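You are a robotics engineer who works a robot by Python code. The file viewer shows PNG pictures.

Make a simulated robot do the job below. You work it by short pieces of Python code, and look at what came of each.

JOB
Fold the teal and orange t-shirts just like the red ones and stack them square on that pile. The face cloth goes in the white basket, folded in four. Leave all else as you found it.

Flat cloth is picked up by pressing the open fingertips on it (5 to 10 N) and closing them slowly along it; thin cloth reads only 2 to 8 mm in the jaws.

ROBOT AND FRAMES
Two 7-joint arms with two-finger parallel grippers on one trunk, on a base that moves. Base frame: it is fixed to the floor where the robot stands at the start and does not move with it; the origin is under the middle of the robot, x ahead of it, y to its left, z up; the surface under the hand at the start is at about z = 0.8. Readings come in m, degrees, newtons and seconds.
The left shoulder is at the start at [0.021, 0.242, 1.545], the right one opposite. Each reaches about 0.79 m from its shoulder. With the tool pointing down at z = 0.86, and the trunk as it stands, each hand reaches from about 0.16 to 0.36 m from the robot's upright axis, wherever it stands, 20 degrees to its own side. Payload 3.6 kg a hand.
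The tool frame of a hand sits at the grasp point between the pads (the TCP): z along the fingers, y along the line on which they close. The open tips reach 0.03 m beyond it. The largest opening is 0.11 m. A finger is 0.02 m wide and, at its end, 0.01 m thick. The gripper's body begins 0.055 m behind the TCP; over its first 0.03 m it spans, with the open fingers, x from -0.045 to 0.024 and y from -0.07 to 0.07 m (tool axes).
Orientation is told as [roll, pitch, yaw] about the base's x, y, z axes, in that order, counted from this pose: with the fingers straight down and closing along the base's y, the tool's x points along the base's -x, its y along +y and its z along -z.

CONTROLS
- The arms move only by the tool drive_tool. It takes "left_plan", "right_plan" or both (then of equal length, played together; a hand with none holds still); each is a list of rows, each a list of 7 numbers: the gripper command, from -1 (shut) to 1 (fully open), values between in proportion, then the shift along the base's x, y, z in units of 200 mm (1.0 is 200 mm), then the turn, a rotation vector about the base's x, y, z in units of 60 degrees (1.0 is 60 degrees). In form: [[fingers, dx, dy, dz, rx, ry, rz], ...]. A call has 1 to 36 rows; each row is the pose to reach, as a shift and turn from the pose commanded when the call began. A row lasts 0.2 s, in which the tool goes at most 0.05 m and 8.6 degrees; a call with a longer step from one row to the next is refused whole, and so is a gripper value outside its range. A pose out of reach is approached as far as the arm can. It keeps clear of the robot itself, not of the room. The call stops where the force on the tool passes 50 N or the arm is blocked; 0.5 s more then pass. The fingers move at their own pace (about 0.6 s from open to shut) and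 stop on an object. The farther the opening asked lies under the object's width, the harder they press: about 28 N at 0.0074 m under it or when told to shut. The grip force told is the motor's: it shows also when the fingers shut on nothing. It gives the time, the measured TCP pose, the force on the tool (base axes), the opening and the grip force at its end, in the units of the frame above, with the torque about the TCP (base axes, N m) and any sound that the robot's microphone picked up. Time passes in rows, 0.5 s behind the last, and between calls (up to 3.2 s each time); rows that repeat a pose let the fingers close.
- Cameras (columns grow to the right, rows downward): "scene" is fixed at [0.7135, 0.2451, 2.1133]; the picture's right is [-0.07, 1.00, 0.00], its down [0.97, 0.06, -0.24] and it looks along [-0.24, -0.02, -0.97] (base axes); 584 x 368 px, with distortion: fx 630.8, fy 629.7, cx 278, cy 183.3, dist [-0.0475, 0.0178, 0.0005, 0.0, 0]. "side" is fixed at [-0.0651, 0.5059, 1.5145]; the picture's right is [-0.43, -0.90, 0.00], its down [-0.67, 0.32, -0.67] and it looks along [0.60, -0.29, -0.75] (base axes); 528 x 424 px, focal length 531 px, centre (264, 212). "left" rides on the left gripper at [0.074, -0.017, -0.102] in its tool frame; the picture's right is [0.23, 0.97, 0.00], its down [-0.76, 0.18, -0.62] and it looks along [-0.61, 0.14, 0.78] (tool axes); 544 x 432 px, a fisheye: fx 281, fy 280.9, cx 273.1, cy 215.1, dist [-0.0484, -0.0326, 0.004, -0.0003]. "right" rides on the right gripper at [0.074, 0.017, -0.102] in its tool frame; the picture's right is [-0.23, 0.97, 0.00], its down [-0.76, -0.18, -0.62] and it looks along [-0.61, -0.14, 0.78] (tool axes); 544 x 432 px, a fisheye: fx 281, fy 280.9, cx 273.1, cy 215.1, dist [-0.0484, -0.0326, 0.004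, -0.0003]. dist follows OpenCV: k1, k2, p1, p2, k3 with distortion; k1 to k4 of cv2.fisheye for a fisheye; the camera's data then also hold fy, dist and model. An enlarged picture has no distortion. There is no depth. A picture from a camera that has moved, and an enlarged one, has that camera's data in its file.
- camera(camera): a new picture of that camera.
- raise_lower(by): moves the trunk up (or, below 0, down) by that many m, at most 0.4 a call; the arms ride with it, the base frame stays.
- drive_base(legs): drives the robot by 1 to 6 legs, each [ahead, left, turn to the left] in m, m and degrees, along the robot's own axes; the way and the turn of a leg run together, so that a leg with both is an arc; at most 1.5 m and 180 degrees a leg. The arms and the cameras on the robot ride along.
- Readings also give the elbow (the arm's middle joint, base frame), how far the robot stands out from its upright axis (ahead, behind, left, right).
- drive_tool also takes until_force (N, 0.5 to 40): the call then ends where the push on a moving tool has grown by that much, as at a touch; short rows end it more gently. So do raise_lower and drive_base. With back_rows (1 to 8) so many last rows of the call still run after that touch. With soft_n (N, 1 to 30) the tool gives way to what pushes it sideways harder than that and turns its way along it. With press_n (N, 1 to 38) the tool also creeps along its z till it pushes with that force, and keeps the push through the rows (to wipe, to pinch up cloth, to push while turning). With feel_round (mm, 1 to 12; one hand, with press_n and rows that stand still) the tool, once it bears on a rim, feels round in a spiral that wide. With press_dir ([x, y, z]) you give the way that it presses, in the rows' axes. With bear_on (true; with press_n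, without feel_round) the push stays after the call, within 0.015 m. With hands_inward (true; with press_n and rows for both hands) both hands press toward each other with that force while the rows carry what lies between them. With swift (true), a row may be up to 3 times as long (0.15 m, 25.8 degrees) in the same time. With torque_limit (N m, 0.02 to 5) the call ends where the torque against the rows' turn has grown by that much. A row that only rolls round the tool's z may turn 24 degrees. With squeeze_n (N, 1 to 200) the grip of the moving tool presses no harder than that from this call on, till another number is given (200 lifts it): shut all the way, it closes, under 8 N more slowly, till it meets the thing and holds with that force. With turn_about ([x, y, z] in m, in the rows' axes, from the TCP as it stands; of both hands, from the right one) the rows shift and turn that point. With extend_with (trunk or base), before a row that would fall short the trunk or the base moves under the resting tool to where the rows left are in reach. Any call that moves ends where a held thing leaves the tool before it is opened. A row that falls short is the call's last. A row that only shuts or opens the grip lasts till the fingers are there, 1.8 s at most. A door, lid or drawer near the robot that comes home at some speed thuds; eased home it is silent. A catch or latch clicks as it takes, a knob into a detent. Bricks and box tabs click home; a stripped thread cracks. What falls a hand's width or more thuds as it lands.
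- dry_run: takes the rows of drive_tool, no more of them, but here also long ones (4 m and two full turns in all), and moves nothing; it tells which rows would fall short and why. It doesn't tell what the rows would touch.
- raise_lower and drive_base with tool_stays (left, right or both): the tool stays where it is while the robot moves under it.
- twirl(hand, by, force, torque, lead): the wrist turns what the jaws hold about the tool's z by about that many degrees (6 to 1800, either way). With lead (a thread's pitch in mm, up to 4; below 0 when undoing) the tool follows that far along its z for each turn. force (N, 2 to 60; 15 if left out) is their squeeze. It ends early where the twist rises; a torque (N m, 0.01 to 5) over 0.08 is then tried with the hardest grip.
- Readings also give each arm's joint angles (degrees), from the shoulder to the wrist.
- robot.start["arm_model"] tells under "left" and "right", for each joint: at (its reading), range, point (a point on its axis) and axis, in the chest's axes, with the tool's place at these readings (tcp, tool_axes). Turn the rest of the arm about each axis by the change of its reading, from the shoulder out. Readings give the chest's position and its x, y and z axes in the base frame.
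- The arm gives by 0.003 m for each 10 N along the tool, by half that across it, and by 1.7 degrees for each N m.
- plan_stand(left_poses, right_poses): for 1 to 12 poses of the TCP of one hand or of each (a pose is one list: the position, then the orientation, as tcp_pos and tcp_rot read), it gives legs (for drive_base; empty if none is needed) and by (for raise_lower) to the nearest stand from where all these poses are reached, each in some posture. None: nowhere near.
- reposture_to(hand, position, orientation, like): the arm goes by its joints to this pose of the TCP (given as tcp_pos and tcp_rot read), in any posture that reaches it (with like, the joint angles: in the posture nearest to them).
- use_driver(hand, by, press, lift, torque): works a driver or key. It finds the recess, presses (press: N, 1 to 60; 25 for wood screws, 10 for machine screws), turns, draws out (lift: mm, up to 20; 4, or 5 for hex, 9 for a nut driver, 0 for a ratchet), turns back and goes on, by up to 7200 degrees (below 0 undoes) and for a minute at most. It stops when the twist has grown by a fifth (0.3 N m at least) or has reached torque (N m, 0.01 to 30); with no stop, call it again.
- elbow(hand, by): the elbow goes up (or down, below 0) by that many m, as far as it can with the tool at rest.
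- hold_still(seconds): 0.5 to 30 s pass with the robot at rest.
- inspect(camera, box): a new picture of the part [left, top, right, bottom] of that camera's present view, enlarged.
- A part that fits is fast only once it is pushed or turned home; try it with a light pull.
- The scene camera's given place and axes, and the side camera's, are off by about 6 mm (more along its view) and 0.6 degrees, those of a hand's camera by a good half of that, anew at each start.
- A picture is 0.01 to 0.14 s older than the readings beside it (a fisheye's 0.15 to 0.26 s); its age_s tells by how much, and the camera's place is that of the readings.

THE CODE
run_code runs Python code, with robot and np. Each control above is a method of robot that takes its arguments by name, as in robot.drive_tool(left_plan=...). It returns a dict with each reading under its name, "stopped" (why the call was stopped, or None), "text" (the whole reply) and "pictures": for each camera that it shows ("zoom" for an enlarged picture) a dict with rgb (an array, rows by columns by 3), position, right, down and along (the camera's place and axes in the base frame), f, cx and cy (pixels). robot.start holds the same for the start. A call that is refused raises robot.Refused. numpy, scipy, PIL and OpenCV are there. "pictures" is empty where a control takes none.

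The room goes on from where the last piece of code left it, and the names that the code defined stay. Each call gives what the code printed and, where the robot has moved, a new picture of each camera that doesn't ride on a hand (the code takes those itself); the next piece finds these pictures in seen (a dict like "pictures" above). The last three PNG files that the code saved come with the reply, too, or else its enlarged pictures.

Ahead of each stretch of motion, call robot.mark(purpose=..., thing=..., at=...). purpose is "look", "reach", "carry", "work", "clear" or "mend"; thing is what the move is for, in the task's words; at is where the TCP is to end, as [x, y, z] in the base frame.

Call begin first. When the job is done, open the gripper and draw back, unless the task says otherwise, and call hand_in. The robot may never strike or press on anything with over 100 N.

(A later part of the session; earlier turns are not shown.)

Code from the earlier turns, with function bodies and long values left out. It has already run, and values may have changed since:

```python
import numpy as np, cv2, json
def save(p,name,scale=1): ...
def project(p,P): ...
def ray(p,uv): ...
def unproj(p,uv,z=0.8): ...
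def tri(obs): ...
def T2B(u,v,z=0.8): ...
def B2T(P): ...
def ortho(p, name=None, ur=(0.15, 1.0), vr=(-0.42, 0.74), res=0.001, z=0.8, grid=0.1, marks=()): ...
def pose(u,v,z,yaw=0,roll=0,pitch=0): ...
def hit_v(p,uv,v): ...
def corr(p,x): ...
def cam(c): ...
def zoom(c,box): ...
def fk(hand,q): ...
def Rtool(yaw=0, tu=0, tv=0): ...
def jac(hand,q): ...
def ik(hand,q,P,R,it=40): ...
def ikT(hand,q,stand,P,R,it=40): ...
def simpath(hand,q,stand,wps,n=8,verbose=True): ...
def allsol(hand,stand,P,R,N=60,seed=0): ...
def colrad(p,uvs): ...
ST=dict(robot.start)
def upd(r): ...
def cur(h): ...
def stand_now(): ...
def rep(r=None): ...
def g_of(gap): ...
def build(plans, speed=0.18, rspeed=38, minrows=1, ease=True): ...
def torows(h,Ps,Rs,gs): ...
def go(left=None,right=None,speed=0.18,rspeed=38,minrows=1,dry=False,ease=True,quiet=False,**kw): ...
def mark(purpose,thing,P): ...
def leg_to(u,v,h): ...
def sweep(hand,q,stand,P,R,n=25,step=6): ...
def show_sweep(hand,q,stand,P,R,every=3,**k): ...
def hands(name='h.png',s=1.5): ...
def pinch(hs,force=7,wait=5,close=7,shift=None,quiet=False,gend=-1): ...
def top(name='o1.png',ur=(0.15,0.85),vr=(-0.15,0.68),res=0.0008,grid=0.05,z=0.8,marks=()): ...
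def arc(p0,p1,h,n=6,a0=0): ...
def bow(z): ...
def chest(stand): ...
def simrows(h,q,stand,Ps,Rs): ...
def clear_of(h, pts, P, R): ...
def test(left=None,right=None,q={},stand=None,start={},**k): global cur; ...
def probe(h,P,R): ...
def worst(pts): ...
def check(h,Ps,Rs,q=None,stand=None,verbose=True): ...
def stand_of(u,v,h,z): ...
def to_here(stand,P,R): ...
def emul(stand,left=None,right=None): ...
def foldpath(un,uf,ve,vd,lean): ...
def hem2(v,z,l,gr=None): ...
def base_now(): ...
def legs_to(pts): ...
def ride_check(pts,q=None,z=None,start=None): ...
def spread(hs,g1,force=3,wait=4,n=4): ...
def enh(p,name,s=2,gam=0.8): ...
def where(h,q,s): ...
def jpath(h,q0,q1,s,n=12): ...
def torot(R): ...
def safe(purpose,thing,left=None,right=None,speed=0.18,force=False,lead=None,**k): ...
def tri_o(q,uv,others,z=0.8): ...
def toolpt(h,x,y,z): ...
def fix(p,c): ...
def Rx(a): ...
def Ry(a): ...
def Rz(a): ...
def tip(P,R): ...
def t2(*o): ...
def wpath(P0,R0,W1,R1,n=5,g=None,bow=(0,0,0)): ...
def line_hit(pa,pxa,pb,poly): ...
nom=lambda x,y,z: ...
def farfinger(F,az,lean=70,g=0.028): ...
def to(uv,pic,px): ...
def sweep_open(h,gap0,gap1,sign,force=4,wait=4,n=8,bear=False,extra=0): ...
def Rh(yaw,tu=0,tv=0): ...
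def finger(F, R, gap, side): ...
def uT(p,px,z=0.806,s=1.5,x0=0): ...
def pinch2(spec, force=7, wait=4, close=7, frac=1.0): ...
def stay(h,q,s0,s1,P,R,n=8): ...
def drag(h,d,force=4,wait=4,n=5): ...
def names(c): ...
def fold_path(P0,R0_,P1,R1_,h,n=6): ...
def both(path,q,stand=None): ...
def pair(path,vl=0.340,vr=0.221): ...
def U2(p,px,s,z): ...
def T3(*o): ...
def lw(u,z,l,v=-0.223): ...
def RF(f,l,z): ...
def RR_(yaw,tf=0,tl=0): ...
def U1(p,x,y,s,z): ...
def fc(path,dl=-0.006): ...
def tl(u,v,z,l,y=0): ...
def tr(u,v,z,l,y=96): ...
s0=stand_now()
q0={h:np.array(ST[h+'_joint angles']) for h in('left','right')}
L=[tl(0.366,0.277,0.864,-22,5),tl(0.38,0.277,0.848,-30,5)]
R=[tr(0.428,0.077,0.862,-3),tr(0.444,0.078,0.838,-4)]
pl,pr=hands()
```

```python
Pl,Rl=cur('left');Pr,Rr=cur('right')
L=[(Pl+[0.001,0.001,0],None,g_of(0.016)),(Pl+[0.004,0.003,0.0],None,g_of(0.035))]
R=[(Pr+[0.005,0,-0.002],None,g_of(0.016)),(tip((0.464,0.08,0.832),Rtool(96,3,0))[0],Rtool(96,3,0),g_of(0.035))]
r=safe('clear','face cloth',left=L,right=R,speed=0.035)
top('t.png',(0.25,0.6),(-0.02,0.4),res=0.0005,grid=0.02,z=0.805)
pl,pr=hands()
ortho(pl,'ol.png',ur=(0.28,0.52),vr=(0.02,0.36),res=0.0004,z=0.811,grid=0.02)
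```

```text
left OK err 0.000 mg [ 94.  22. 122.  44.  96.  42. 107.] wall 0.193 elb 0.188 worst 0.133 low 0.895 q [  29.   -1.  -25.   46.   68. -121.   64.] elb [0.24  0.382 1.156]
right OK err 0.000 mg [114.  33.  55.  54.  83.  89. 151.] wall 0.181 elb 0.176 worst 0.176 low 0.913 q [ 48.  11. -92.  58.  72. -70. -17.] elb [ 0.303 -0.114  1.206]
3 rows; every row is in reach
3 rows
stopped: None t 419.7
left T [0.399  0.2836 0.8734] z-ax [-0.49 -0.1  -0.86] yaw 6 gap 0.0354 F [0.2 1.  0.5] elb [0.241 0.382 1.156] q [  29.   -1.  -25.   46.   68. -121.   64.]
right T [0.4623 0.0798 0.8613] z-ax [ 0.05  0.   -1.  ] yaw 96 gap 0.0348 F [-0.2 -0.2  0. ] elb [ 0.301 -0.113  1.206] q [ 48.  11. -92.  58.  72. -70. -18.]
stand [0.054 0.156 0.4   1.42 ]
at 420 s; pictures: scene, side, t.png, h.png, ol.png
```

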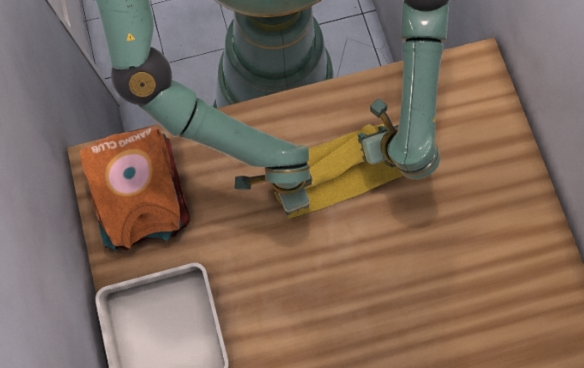

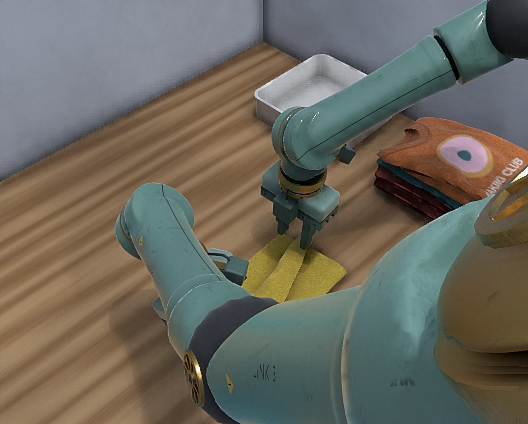

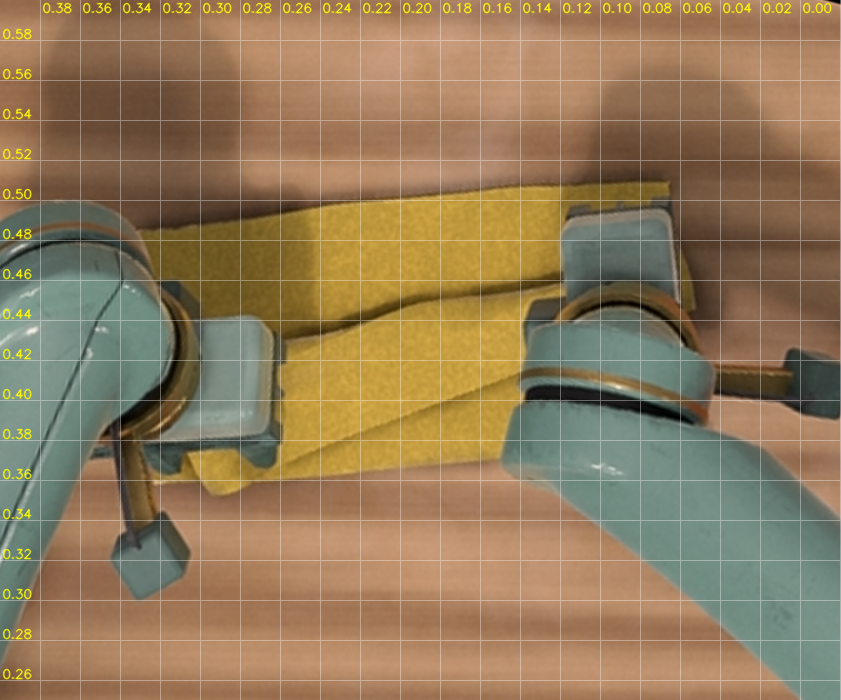

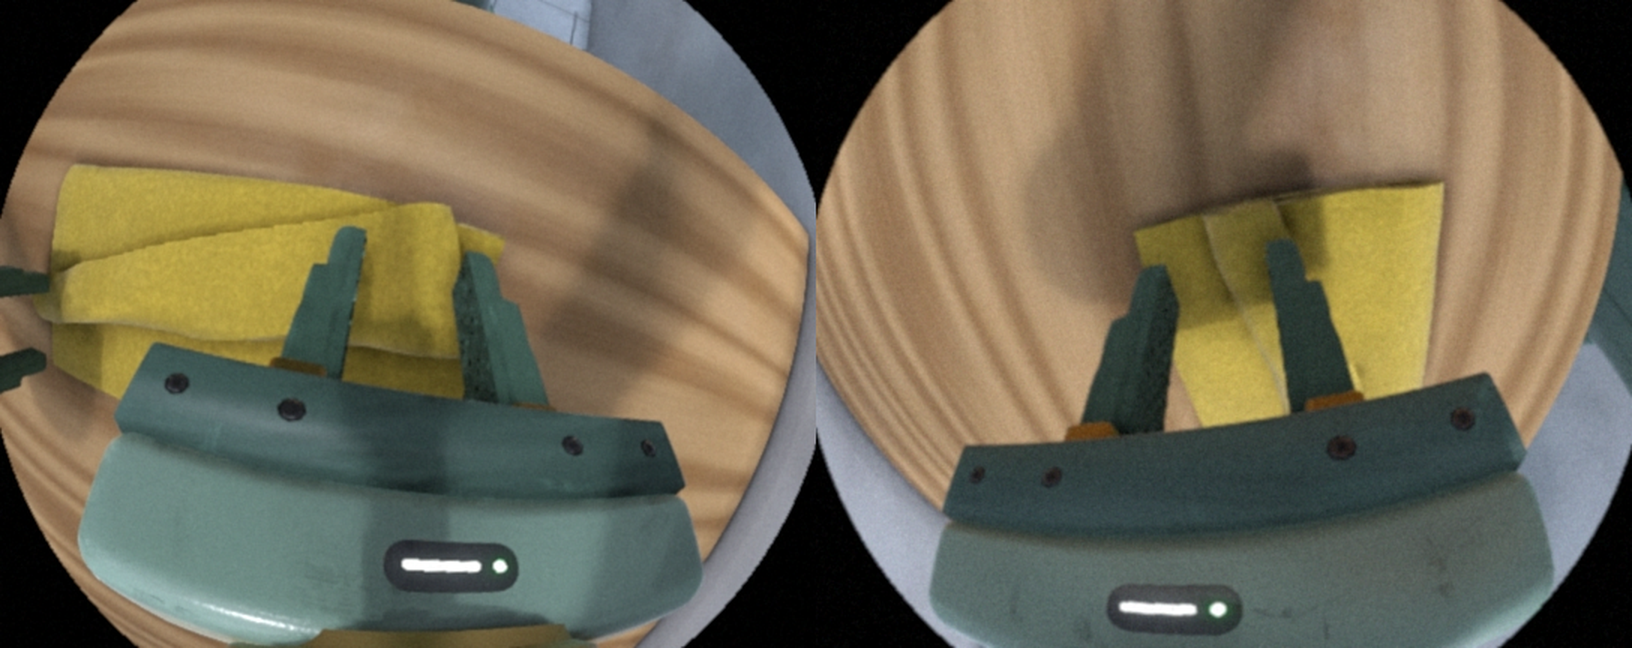

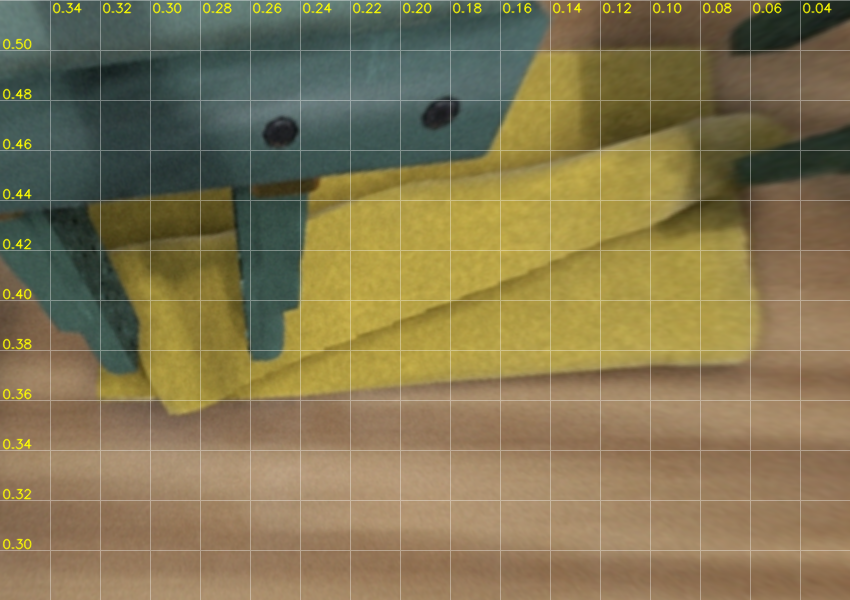

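```python
zs=zoom('scene',[290,115,400,200]); enh(zs,'a.png',2)
zl=zoom('left',[20,80,360,280]); enh(zl,'b.png',2)
zd=zoom('side',[230,215,360,315]); enh(zd,'c.png',2)
```

```text
at 420 s; pictures: a.png, b.png, c.png
```

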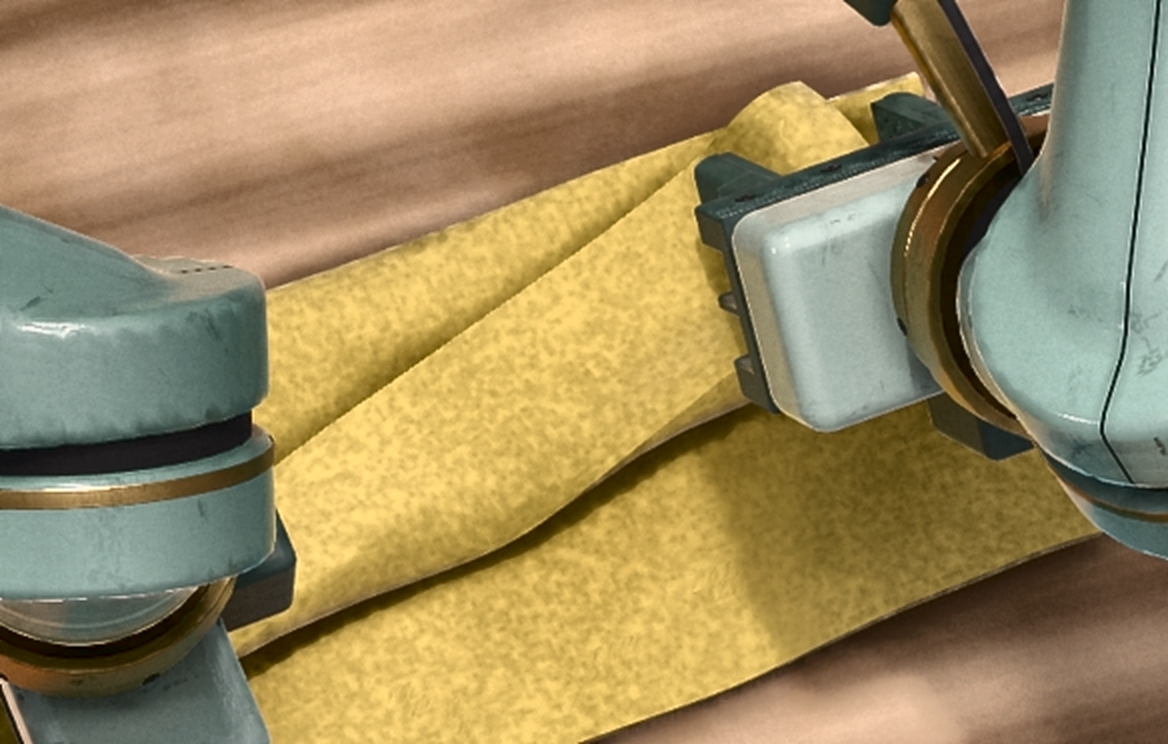

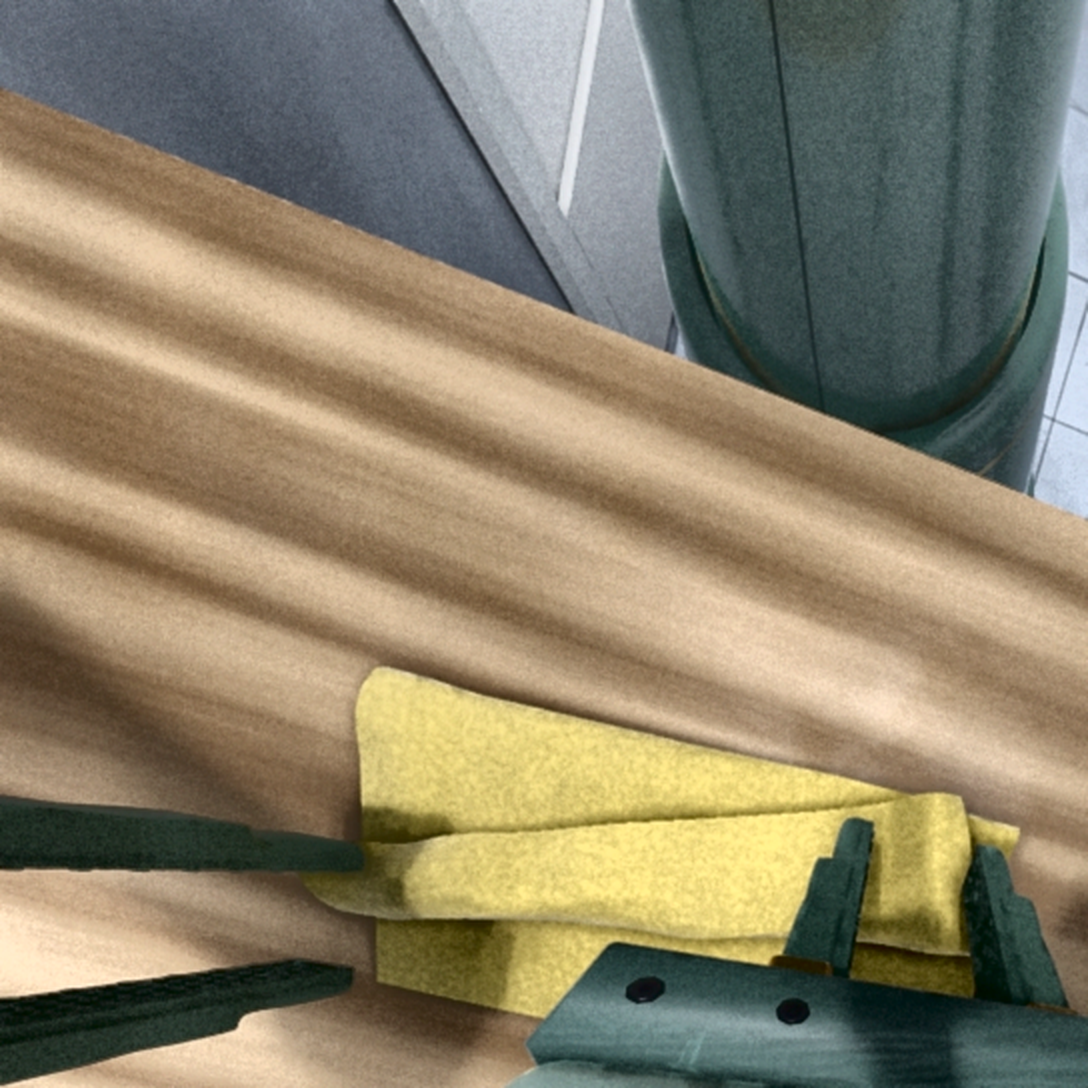

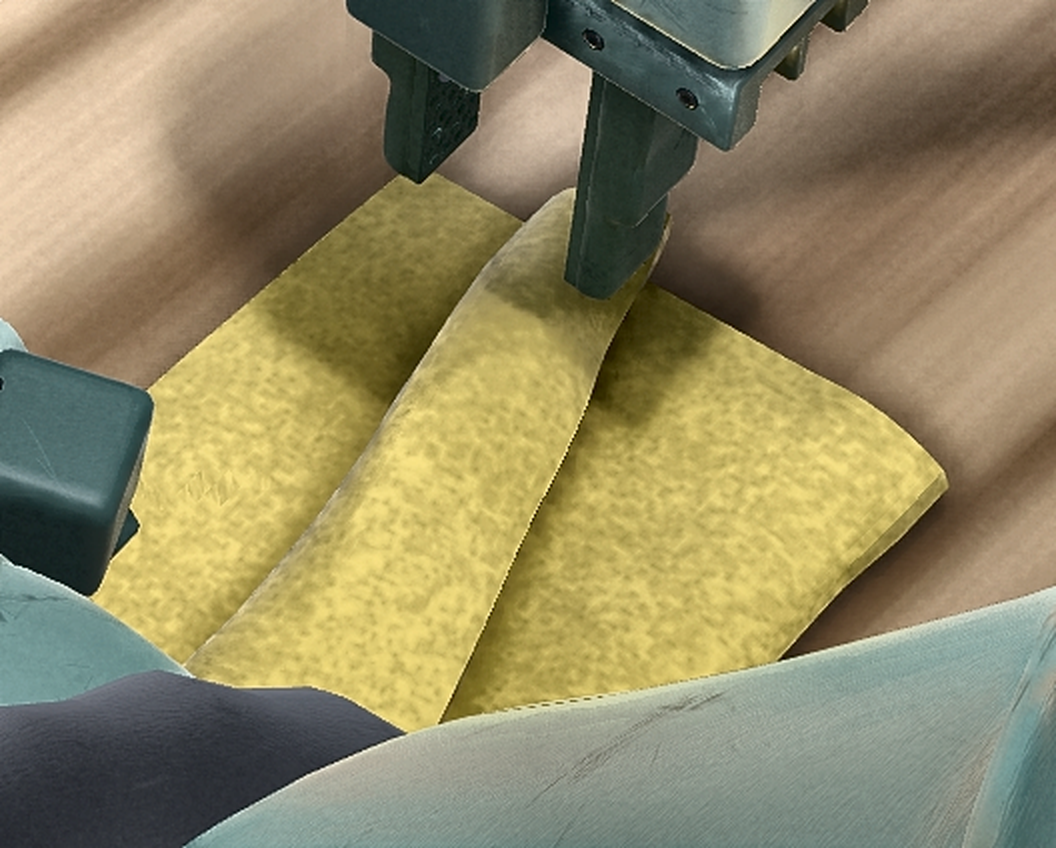

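```python
def curve(p,pts,z,s=2,off=(0,0)): 
    a=np.array([U1(p,x,y,s,z) for x,y in pts])[:,:2]+off; return a[np.argsort(a[:,1])]
Es=[(275,468),(400,378),(550,275),(690,170)]; El=[(450,836),(600,822),(750,812),(900,798)]; Ed=[(610,340),(560,465),(500,585),(440,722)]
Fs=[(268,292),(500,208),(650,153),(720,130)]; Fl=[(385,668),(500,702),(650,735),(800,768),(890,790)]
Ls=[(240,655),(400,587),(520,538),(620,465),(745,405)]; Ll=[(420,918),(550,920),(650,935),(780,938),(900,948)]
for nm,A_,B_ in (('edge',Es,El),('fold',Fs,Fl),('loop',Ls,Ll)):
    for z in (0.81,0.82,0.83,0.84):
        a=curve(zs,A_,z,off=(-0.005,-0.002)); b=curve(zl,B_,z); vs=[0.14,0.18,0.22,0.25]
        s=f'{nm} {z} scene {np.interp(vs,a[:,1],a[:,0]).round(3)} left {np.interp(vs,b[:,1],b[:,0]).round(3)}'
        if nm=='edge':
            c=curve(zd,Ed,z); s+=f' side {c.round(3).tolist()}'
        print(s)
print('Bc',T3((zs,800,82,2),(zl,961,796,2)))
```

```text
edge 0.81 scene [0.411 0.396 0.381 0.369] left [0.414 0.399 0.383 0.371] side [[0.444, 0.077], [0.43, 0.107], [0.419, 0.137], [0.406, 0.167]]
edge 0.82 scene [0.413 0.398 0.383 0.371] left [0.416 0.4   0.384 0.372] side [[0.439, 0.083], [0.425, 0.113], [0.414, 0.142], [0.402, 0.172]]
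edge 0.83 scene [0.416 0.4   0.385 0.373] left [0.417 0.401 0.386 0.373] side [[0.434, 0.089], [0.421, 0.119], [0.41, 0.147], [0.397, 0.177]]
edge 0.84 scene [0.418 0.402 0.388 0.375] left [0.419 0.402 0.387 0.375] side [[0.43, 0.095], [0.416, 0.124], [0.406, 0.152], [0.393, 0.182]]
fold 0.81 scene [0.368 0.365 0.362 0.359] left [0.372 0.368 0.364 0.362]
fold 0.82 scene [0.371 0.368 0.364 0.361] left [0.373 0.37  0.366 0.363]
fold 0.83 scene [0.374 0.371 0.367 0.364] left [0.375 0.371 0.367 0.365]
fold 0.84 scene [0.377 0.374 0.37  0.367] left [0.376 0.372 0.369 0.366]
loop 0.81 scene [0.452 0.446 0.434 0.428] left [0.456 0.451 0.44  0.433]
loop 0.82 scene [0.454 0.449 0.436 0.43 ] left [0.454 0.448 0.438 0.431]
loop 0.83 scene [0.456 0.451 0.438 0.432] left [0.453 0.445 0.436 0.429]
loop 0.84 scene [0.458 0.453 0.44  0.435] left [0.451 0.443 0.434 0.427]
Bc (array([0.355, 0.294, 0.808]), array([0.0008, 0.0008]))
at 420 s; pictures: none, as the robot has not moved
```

```python
Pl,Rl=cur('left');Pr,Rr=cur('right')
Rb=Rtool(96,7,0)
def nf(u,v,z,R,gap=0.07): return (finger((u,v,z),R,gap,1),R,g_of(gap))
L=[(Pl+[0.004,0.002,0.025],Rtool(5,-25,-5),None),((0.44,0.34,0.93),Rtool(0,-5,-3),None),((0.50,0.42,0.94),Rtool(-5,20,0),g_of(0.05))]
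R=[(Pr+[-0.003,0,0.008],None,None),nf(0.428,0.086,0.838,Rb,0.06),nf(0.42,0.088,0.828,Rb)]
ok,q1=test(L,R)
s0=stand_now(); s1=stand_of(*base_now(),1.275)
q2={'left':stay('left',q1['left'],s0,s1,*L[-1][:2]),'right':stay('right',q1['right'],s0,s1,*R[-1][:2])}
print({h:(q2[h].round(0),where(h,q2[h],s1)[2][3].round(3)) for h in q2})
SW=[nf(0.42,0.088,0.813,Rb),nf(0.466,0.098,0.813,Rb),nf(0.467,0.16,0.814,Rtool(96,7,5)),nf(0.46,0.22,0.815,Rtool(96,7,9)),nf(0.455,0.29,0.816,Rtool(96,7,13))]
test(None,SW,q=q2,stand=s1)
if ok:
    r=safe('mend','face cloth',left=L,right=R,speed=[0.08,0.15,0.15],lead='right')
    r=upd(robot.raise_lower(by=-0.145,tool_stays='both')); rep(r)
top('t.png',(0.25,0.6),(-0.02,0.4),res=0.0005,grid=0.02,z=0.805)
save(zoom('side',[150,200,380,400]),'s.png',2)
```

```text
left OK err 0.000 mg [ 80.  24. 122.  55.  94.  34. 100.] wall 0.061 elb 0.056 worst -0.026 low 0.918 q [ 14.  24. -25.  88.  44. -85.  43.] elb [0.162 0.514 1.143]
right OK err 0.000 mg [113.  34.  53.  59.  91.  93. 156.] wall 0.172 elb 0.167 worst 0.167 low 0.908 q [ 47.  11. -94.  63.  66. -69. -11.] elb [ 0.299 -0.115  1.203]
{'left': (array([  19.,   27.,  -17.,  115.,   67., -124.,   63.]), array([0.192, 0.531, 1.008])), 'right': (array([ 62.,  23., -91.,  98.,  80., -96.,  12.]), array([ 0.351, -0.179,  1.109]))}
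right OK err 0.000 mg [108.  14.  56.  48.  85.  69. 161.] wall 0.118 elb 0.113 worst 0.113 low 0.889 q [ 59.  -9. -85.  59.  74. -78.  -4.] elb [ 0.348 -0.012  1.098]
left OK err 0.000 mg [ 80.  23. 122.  49.  94.  35. 100.] wall 0.061 elb 0.056 worst -0.026 low 0.904 q [ 14.  24. -25.  88.  44. -85.  43.] elb [0.163 0.514 1.143]
right OK err 0.000 mg [113.  34.  53.  57.  91.  93. 155.] wall 0.172 elb 0.167 worst 0.167 low 0.908 q [ 47.  11. -94.  63.  66. -69. -11.] elb [ 0.299 -0.115  1.203]
9 rows; every row is in reach
9 rows
stopped: None t 422.1
left T [0.5004 0.4204 0.9402] z-ax [ 0.34 -0.   -0.94] yaw -5 gap 0.0505 F [0.  0.6 0.1] elb [0.163 0.514 1.144] q [ 14.  24. -25.  88.  44. -85.  43.]
right T [0.4559 0.0926 0.8629] z-ax [ 0.12  0.   -0.99] yaw 96 gap 0.0688 F [ 0.2 -0.1  0.1] elb [ 0.301 -0.115  1.205] q [ 48.  11. -95.  62.  66. -68. -10.]
stand [0.054 0.156 0.4   1.42 ]
stopped: None t 425.0
left T [0.5004 0.4204 0.9406] z-ax [ 0.34 -0.   -0.94] yaw -5 gap 0.0505 F [0.2 0.9 0.1] elb [0.192 0.533 1.009] q [  20.   27.  -17.  114.   68. -123.   63.]
right T [0.456  0.0919 0.8637] z-ax [ 0.12  0.   -0.99] yaw 96 gap 0.0688 F [ 0.1 -0.   0. ] elb [ 0.352 -0.178  1.118] q [ 63.  23. -92.  98.  80. -94.  12.]
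stand [0.076 0.156 0.4   1.276]
at 425 s; pictures: scene, side, t.png, s.png
```

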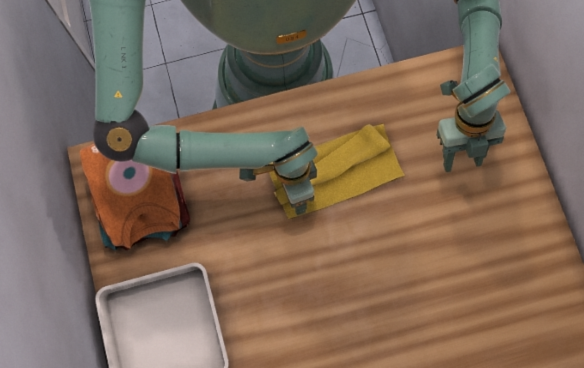

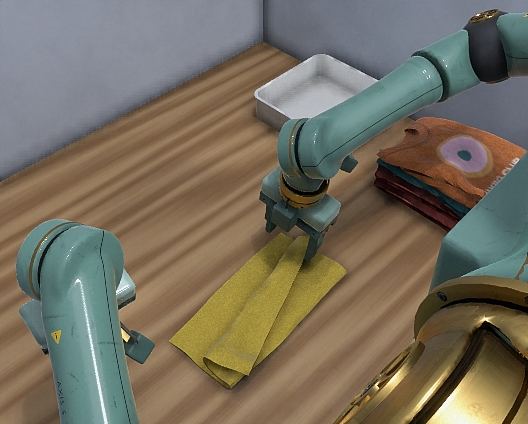

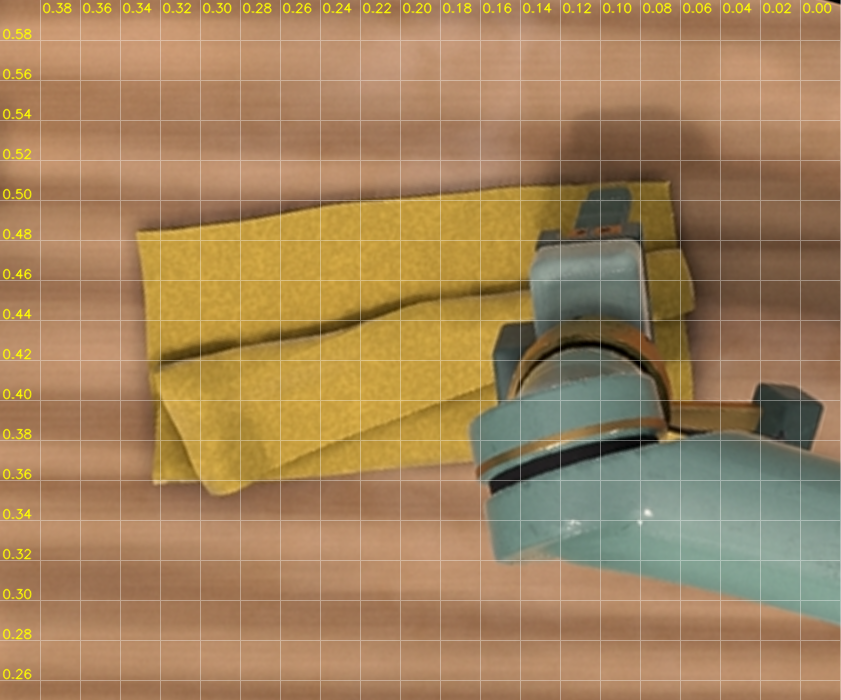

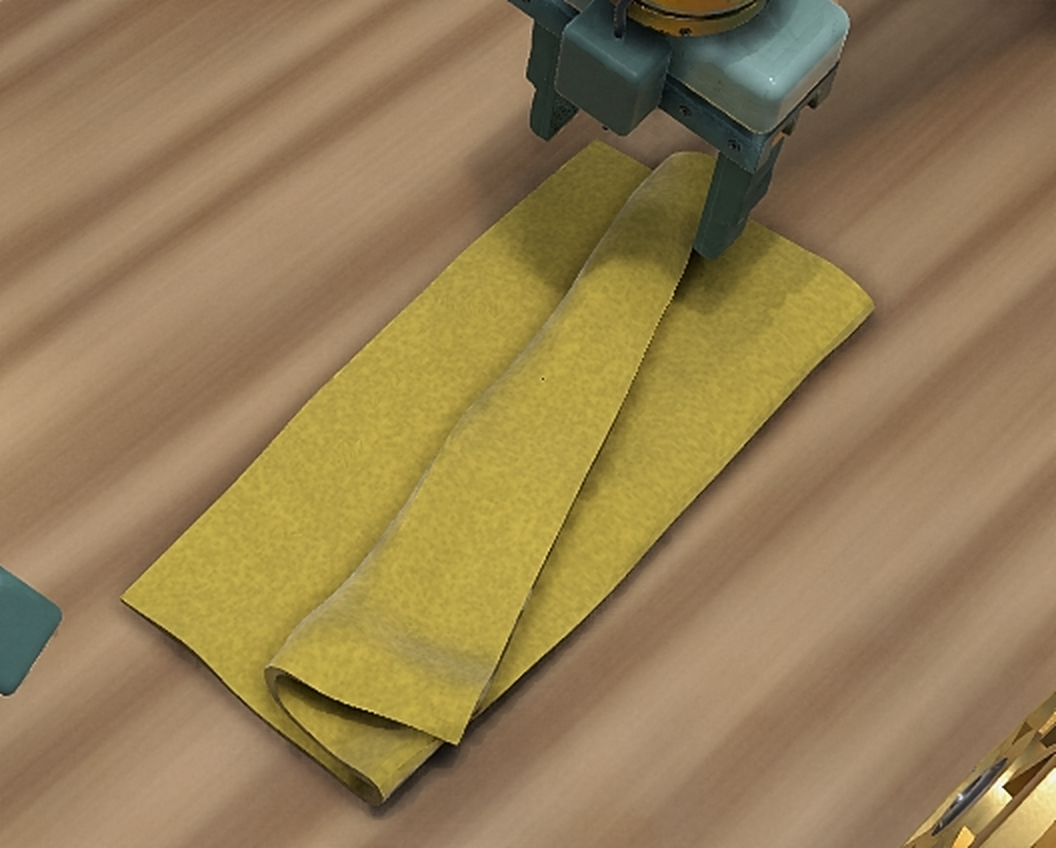

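```python
zd=zoom('side',[185,335,265,400]); enh(zd,'c.png',2)
zs=zoom('scene',[345,110,415,185]); enh(zs,'a.png',2)
```

```text
at 425 s; pictures: c.png, a.png
```

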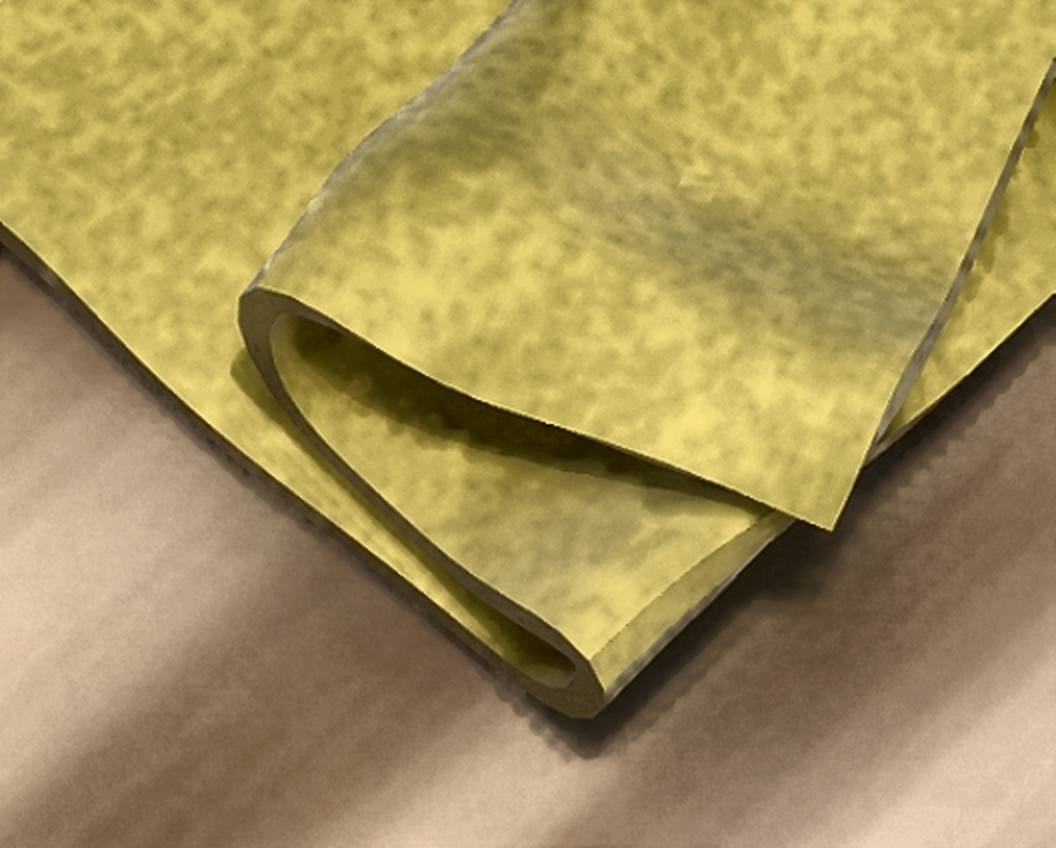

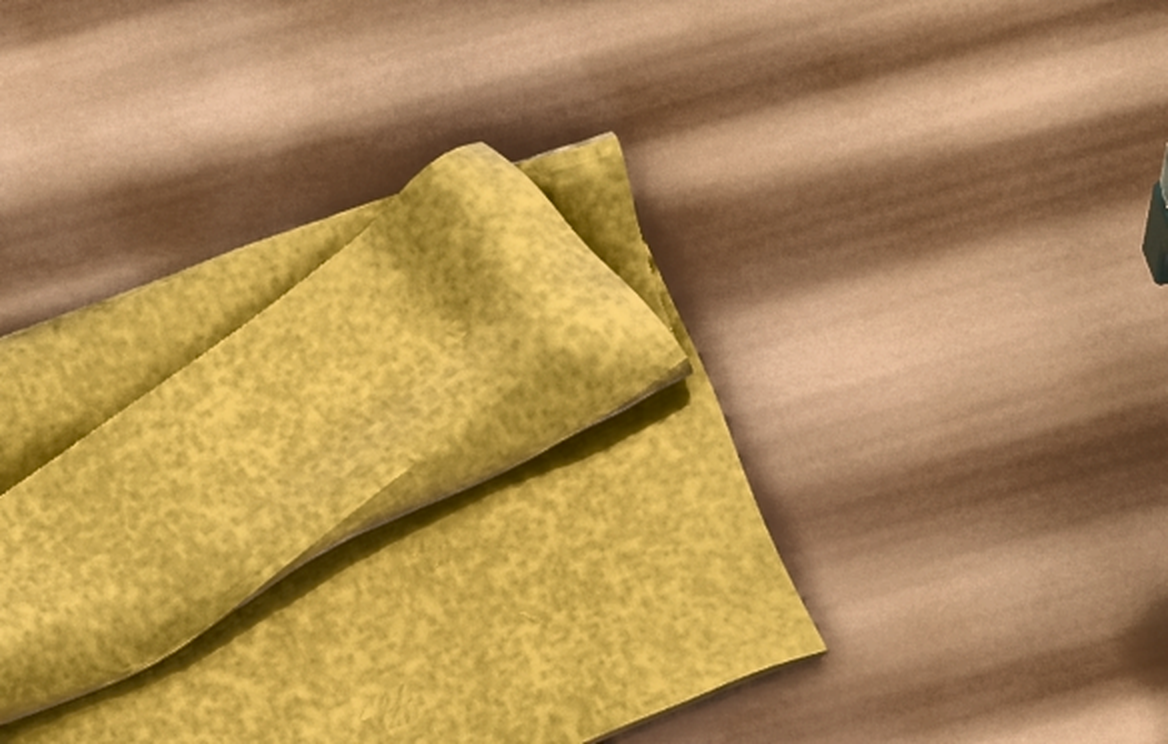

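```python
print('B',t2((zd,834,531),(zs,484,143)))
print('fold top',t2((zd,592,660),(zs,620,150)),'apex',t2((zd,607,700),(zs,613,132)))
print('loop',t2((zd,245,293),(zs,690,362)))
zd2=zoom('side',[150,310,220,370]); save(zd2,'c.png',2)
print('C side',U1(cam('side'),169.5,341.5,1,0.804),'C scene',U1(zs,826,651,2,0.804))
RLb=Rtool(8,8,-3)
def lf(u,v,z,R=RLb): return (*tip((u,v,z),R),g_of(0.004))
L=[((0.41,0.34,0.905),Rtool(3,14,-2),g_of(0.01)),lf(0.335,0.288,0.845),lf(0.333,0.284,0.82),lf(0.40,0.288,0.82),lf(0.455,0.293,0.82)]
test(L,None)
```

```text
B (array([0.3568, 0.2919, 0.8158]), [0.0012, 0.0012])
fold top (array([0.3654, 0.3198, 0.8144]), [0.002, 0.002]) apex (array([0.3611, 0.3207, 0.813 ]), [0.0012, 0.0012])
loop (array([0.4187, 0.3192, 0.8211]), [0.0005, 0.0005])
C side [0.4803 0.3329 0.804 ] C scene [0.4851 0.3324 0.804 ]
left BAD err 0.000 mg [ 65.  35. 113.  15.  97.  27.  77.] wall 0.049 elb 0.044 worst -0.071 low 0.896 q [  17.   12.  -30.  104.   58. -123.   83.] elb [0.182 0.451 0.978]
at 425 s; pictures: c.png
```

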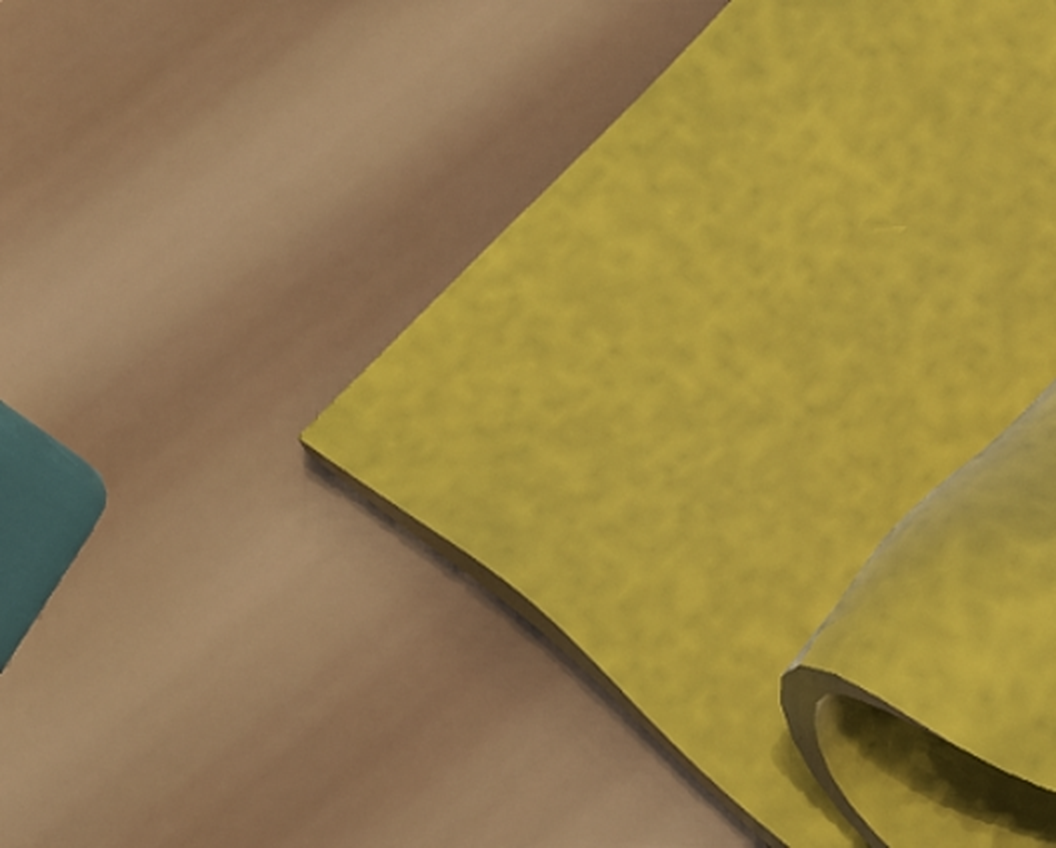

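```python
SW=[nf(0.421,0.088,0.813,Rb),nf(0.468,0.096,0.813,Rb)]
r=safe('mend','face cloth',right=SW,speed=0.06)
top('t.png',(0.25,0.6),(-0.02,0.4),res=0.0005,grid=0.02,z=0.805)
save(zoom('side',[150,200,380,400]),'s.png',2)
save(cam('right'),'r.png',1.7)
```

```text
right OK err 0.000 mg [107.  41.  54.  48.  84.  71. 161.] wall 0.118 elb 0.113 worst 0.113 low 0.893 q [ 63.  18. -90.  83.  80. -89.   1.] elb [ 0.358 -0.15   1.114]
6 rows; every row is in reach
6 rows
stopped: None t 426.5
left T [0.5005 0.4205 0.9401] z-ax [ 0.34  0.   -0.94] yaw -5 gap 0.0505 F [0.3 0.8 0.1] elb [0.192 0.533 1.009] q [  19.   27.  -17.  114.   67. -123.   63.]
right T [0.5041 0.1001 0.8471] z-ax [ 0.12  0.   -0.99] yaw 96 gap 0.0689 F [-0.1  0.   0.1] elb [ 0.357 -0.15   1.114] q [ 63.  18. -90.  83.  80. -89.   1.]
stand [0.076 0.156 0.4   1.276]
at 426 s; pictures: scene, side, t.png, s.png, r.png
```

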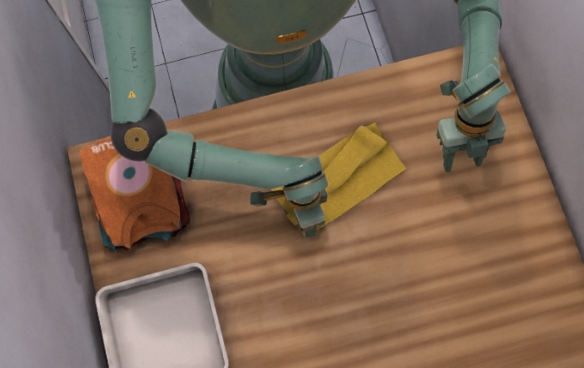

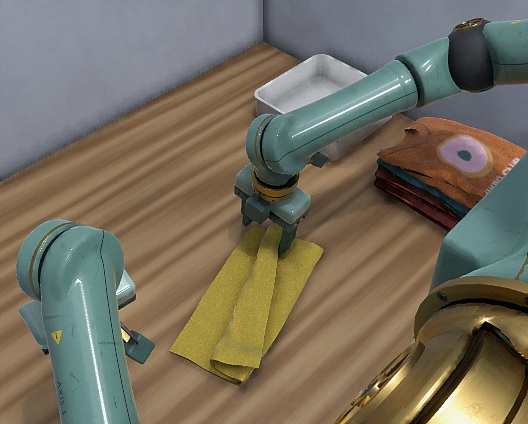

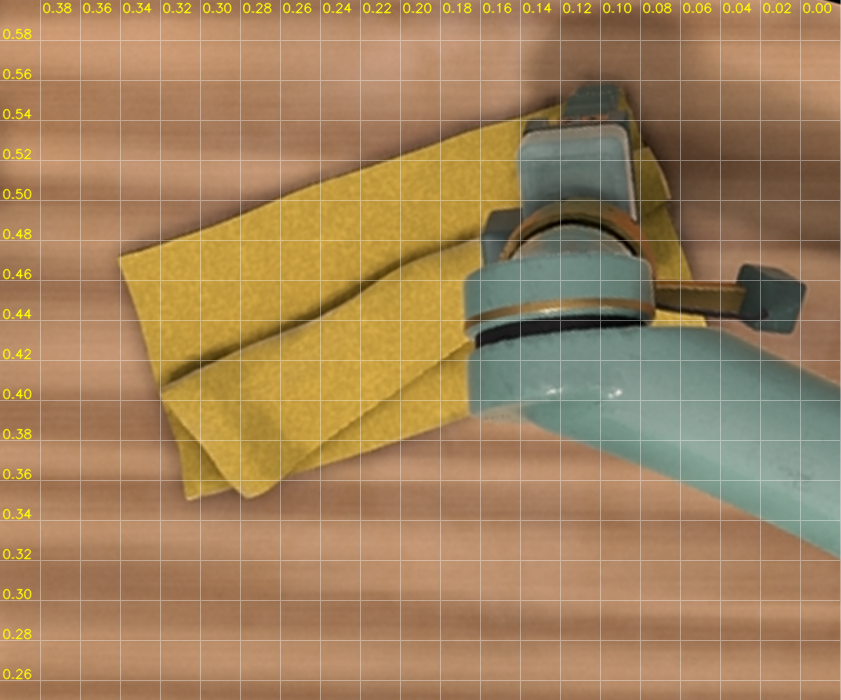

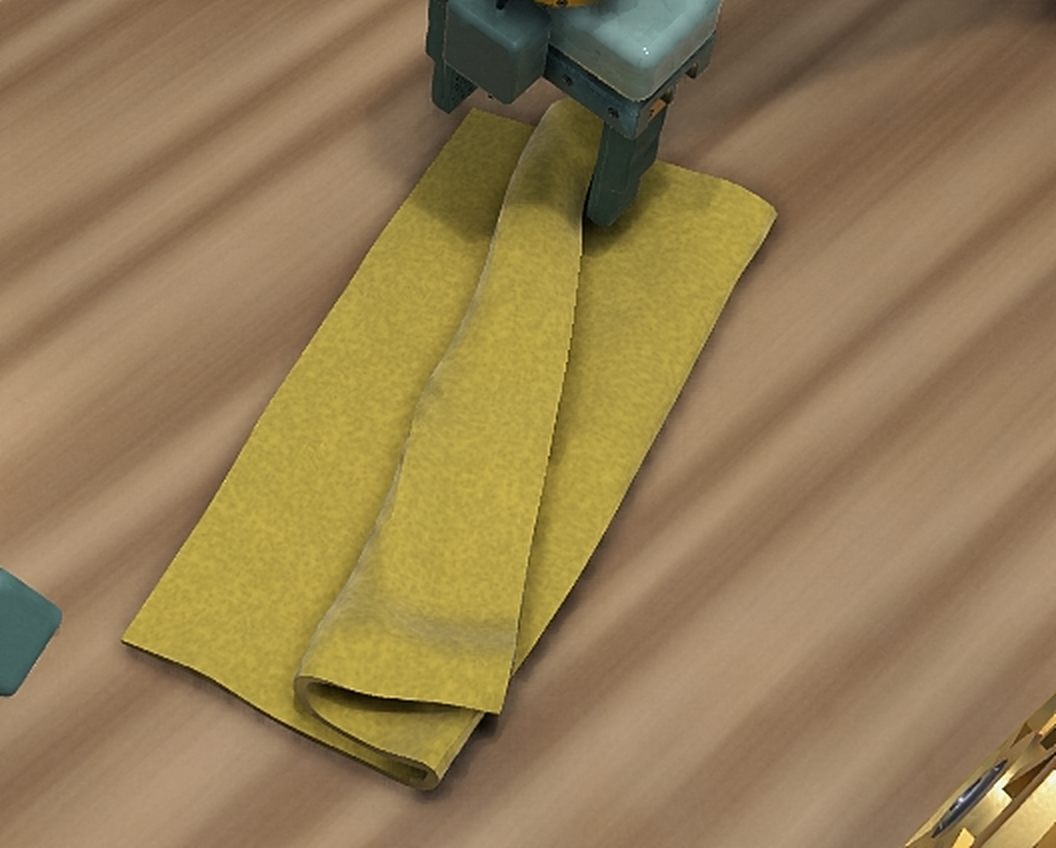

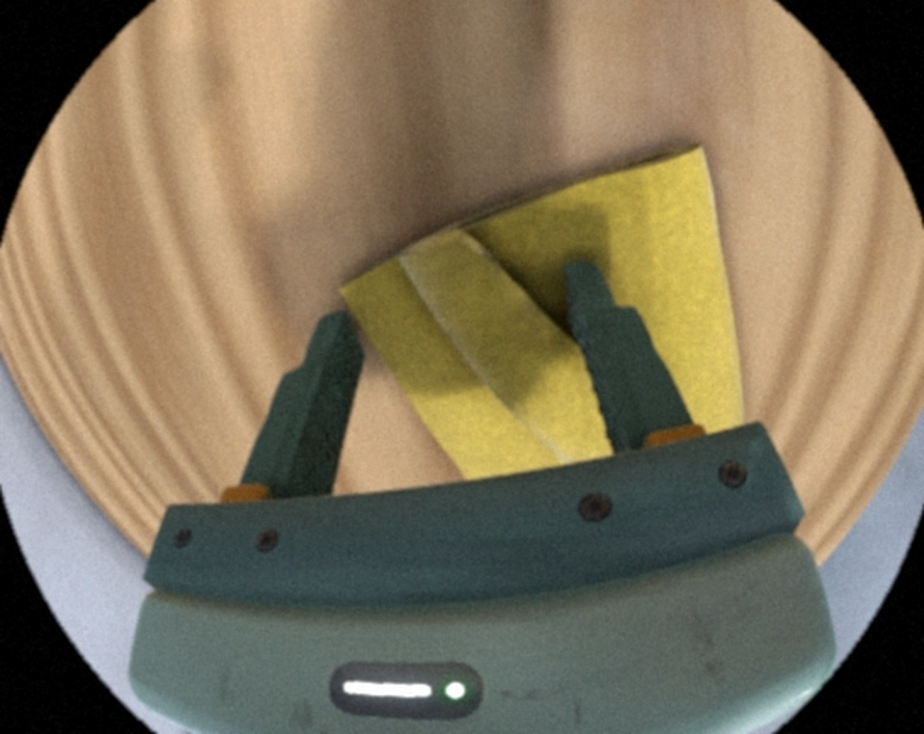

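```python
pr=cam('right')
Dp=U1(pr,341,290,1.7,0.803); e_a=U1(pr,465,478,1.7,0.803); e_b=U1(pr,398,256,1.7,0.803)
print('D',Dp,'along CD',e_a,'side',e_b)
el=(e_a-Dp); el/=np.linalg.norm(el); ef=np.array([el[1],-el[0],0]); print(el,ef,np.degrees(np.arctan2(ef[1],ef[0])))
for px in [(400,257),(440,325),(480,378),(560,455)]:
    p=U1(pr,*px,1.7,0.817); print('loop',p,'from CD %.3f along %.3f'%((Dp-p)@ef,(p-Dp)@el))
ang=19.0
ef=np.array([np.cos(np.radians(ang)),np.sin(np.radians(ang)),0]); el=np.array([-ef[1],ef[0],0])
Cp=np.array([0.466,0.339,0.803])
RLc=Rh(-90+ang,3,-2); RRd=Rh(90+ang,3,2)
PL=Cp-0.016*el-0.0105*ef; PR=Dp+0.018*el-0.0105*ef
print(PL,PR,np.linalg.norm(PL-PR),RLc[:,2].round(2),RRd[:,2].round(2))
Pl,Rl=cur('left');Pr,Rr=cur('right')
L=[((0.495,0.40,0.935),Rtool(-20,15,0),None),((0.47,0.35,0.905),Rtool(-55,4,-2),g_of(0.035)),(tip(PL+[0,0,0.035],RLc)[0],RLc,g_of(0.027))]
R=[(Pr+[-0.005,0,0.026],None,None),(tip(PR+[-0.01,0,0.045],RRd)[0],Rh(103,2,-2),g_of(0.04)),(tip(PR+[0,0,0.035],RRd)[0],RRd,g_of(0.027))]
ok,q1=test(L,R)
ok,q2=test([(tip(PL-0.01*ef,RLc)[0],RLc,None)],[(tip(PR-0.01*ef,RRd)[0],RRd,None)],q=q1)
def fc(path,vl=0.275,vr=0.045,y=0):
    return [(*tip((u,vl,z),Rtool(-90+y,l,-3)),None) for u,z,l in path],[(*tip((u,vr,z),Rtool(90+y,l,3)),None) for u,z,l in path]
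L1,R1=fc([(0.56,0.97,14),(0.635,1.065,24)])
L1=[(tip(PL+[0,0,0.06],RLc)[0],RLc,None)]+L1; R1=[(tip(PR+[-0.005,-0.005,0.06],RRd)[0],RRd,None)]+R1
ok,q3=test(L1,R1,q=q2)
ok,q4=test(*fc([(0.63,1.03,24),(0.58,1.0,24),(0.52,0.97,24),(0.46,0.925,22)]),q=q3)
ok,q5=test(*fc([(0.50,0.90,18),(0.55,0.865,12),(0.575,0.825,8)]),q=q4)
```

```text
D [0.5532 0.0968 0.803 ] along CD [0.5211 0.2044 0.803 ] side [0.5287 0.0854 0.803 ]
[-0.2859  0.9583  0.    ] [0.9583 0.2859 0.    ] 16.61126989118391
loop [0.5234 0.0793 0.817 ] from CD 0.034 along -0.008
loop [0.5149 0.1051 0.817 ] from CD 0.034 along 0.019
loop [0.5042 0.1282 0.817 ] from CD 0.038 along 0.044
loop [0.4756 0.1706 0.817 ] from CD 0.053 along 0.093
[0.4613 0.3205 0.803 ] [0.5374 0.1104 0.803 ] 0.22342309267092414 [-0.02 -0.06 -1.  ] [-0.05  0.04 -1.  ]
left BAD err 0.000 mg [ 87.  44. 112.  30.  80.  30. 111.] wall 0.043 elb 0.038 worst -0.072 low 0.919 q [  27.   21.  -35.   99.   81. -130.   14.] elb [0.229 0.494 1.008]
right OK err 0.000 mg [103.  34.  57.  56.  68.  71. 147.] wall 0.136 elb 0.131 worst 0.131 low 0.901 q [ 67.  11. -85.  66.  96. -93. -25.] elb [ 0.373 -0.117  1.128]
left OK err 0.000 mg [ 90.  43. 111.  46.  87.  38. 161.] wall 0.084 elb 0.079 worst 0.004 low 0.884 q [  24.   20.  -36.   96.   73. -122.    7.] elb [0.214 0.488 0.999]
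right OK err 0.000 mg [105.  34.  61.  62.  70.  73. 144.] wall 0.179 elb 0.174 worst 0.174 low 0.884 q [ 63.  11. -86.  64.  92. -89. -28.] elb [ 0.364 -0.114  1.111]
left OK err 0.000 mg [ 91.  33. 110.  40.  75.  23. 152.] wall 0.079 elb 0.074 worst -0.005 low 0.903 q [  58.   10.  -33.   90.   79. -137.   -2.] elb [0.356 0.437 1.107]
right OK err 0.000 mg [ 84.  35.  62.  45.  66.  64. 146.] wall 0.074 elb 0.069 worst 0.068 low 0.903 q [  86.   28.  -79.   91.   93. -100.    2.] elb [ 0.384 -0.205  1.234]
left OK err 0.000 mg [ 92.  33. 105.  21.  89.  28. 164.] wall 0.082 elb 0.077 worst -0.000 low 0.933 q [  26.   21.  -42.  123.   66. -132.    8.] elb [0.218 0.493 1.003]
right OK err 0.000 mg [ 86.  51.  56.  21.  74.  64. 142.] wall 0.044 elb 0.039 worst 0.039 low 0.976 q [  69.   38.  -91.  123.   72. -100.   30.] elb [ 0.336 -0.251  1.156]
left OK err 0.000 mg [ 94.  34. 105.  26.  98.  35. 150.] wall 0.086 elb 0.081 worst 0.005 low 0.898 q [  42.   11.  -42.   72.   62. -106.  -22.] elb [0.297 0.438 1.039]
right OK err 0.000 mg [101.  45.  57.  26.  80.  67. 148.] wall 0.048 elb 0.043 worst 0.043 low 0.898 q [ 66.  22. -86.  73.  84. -81. -12.] elb [ 0.36  -0.173  1.128]
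at 426 s; pictures: none, as the robot has not moved
```

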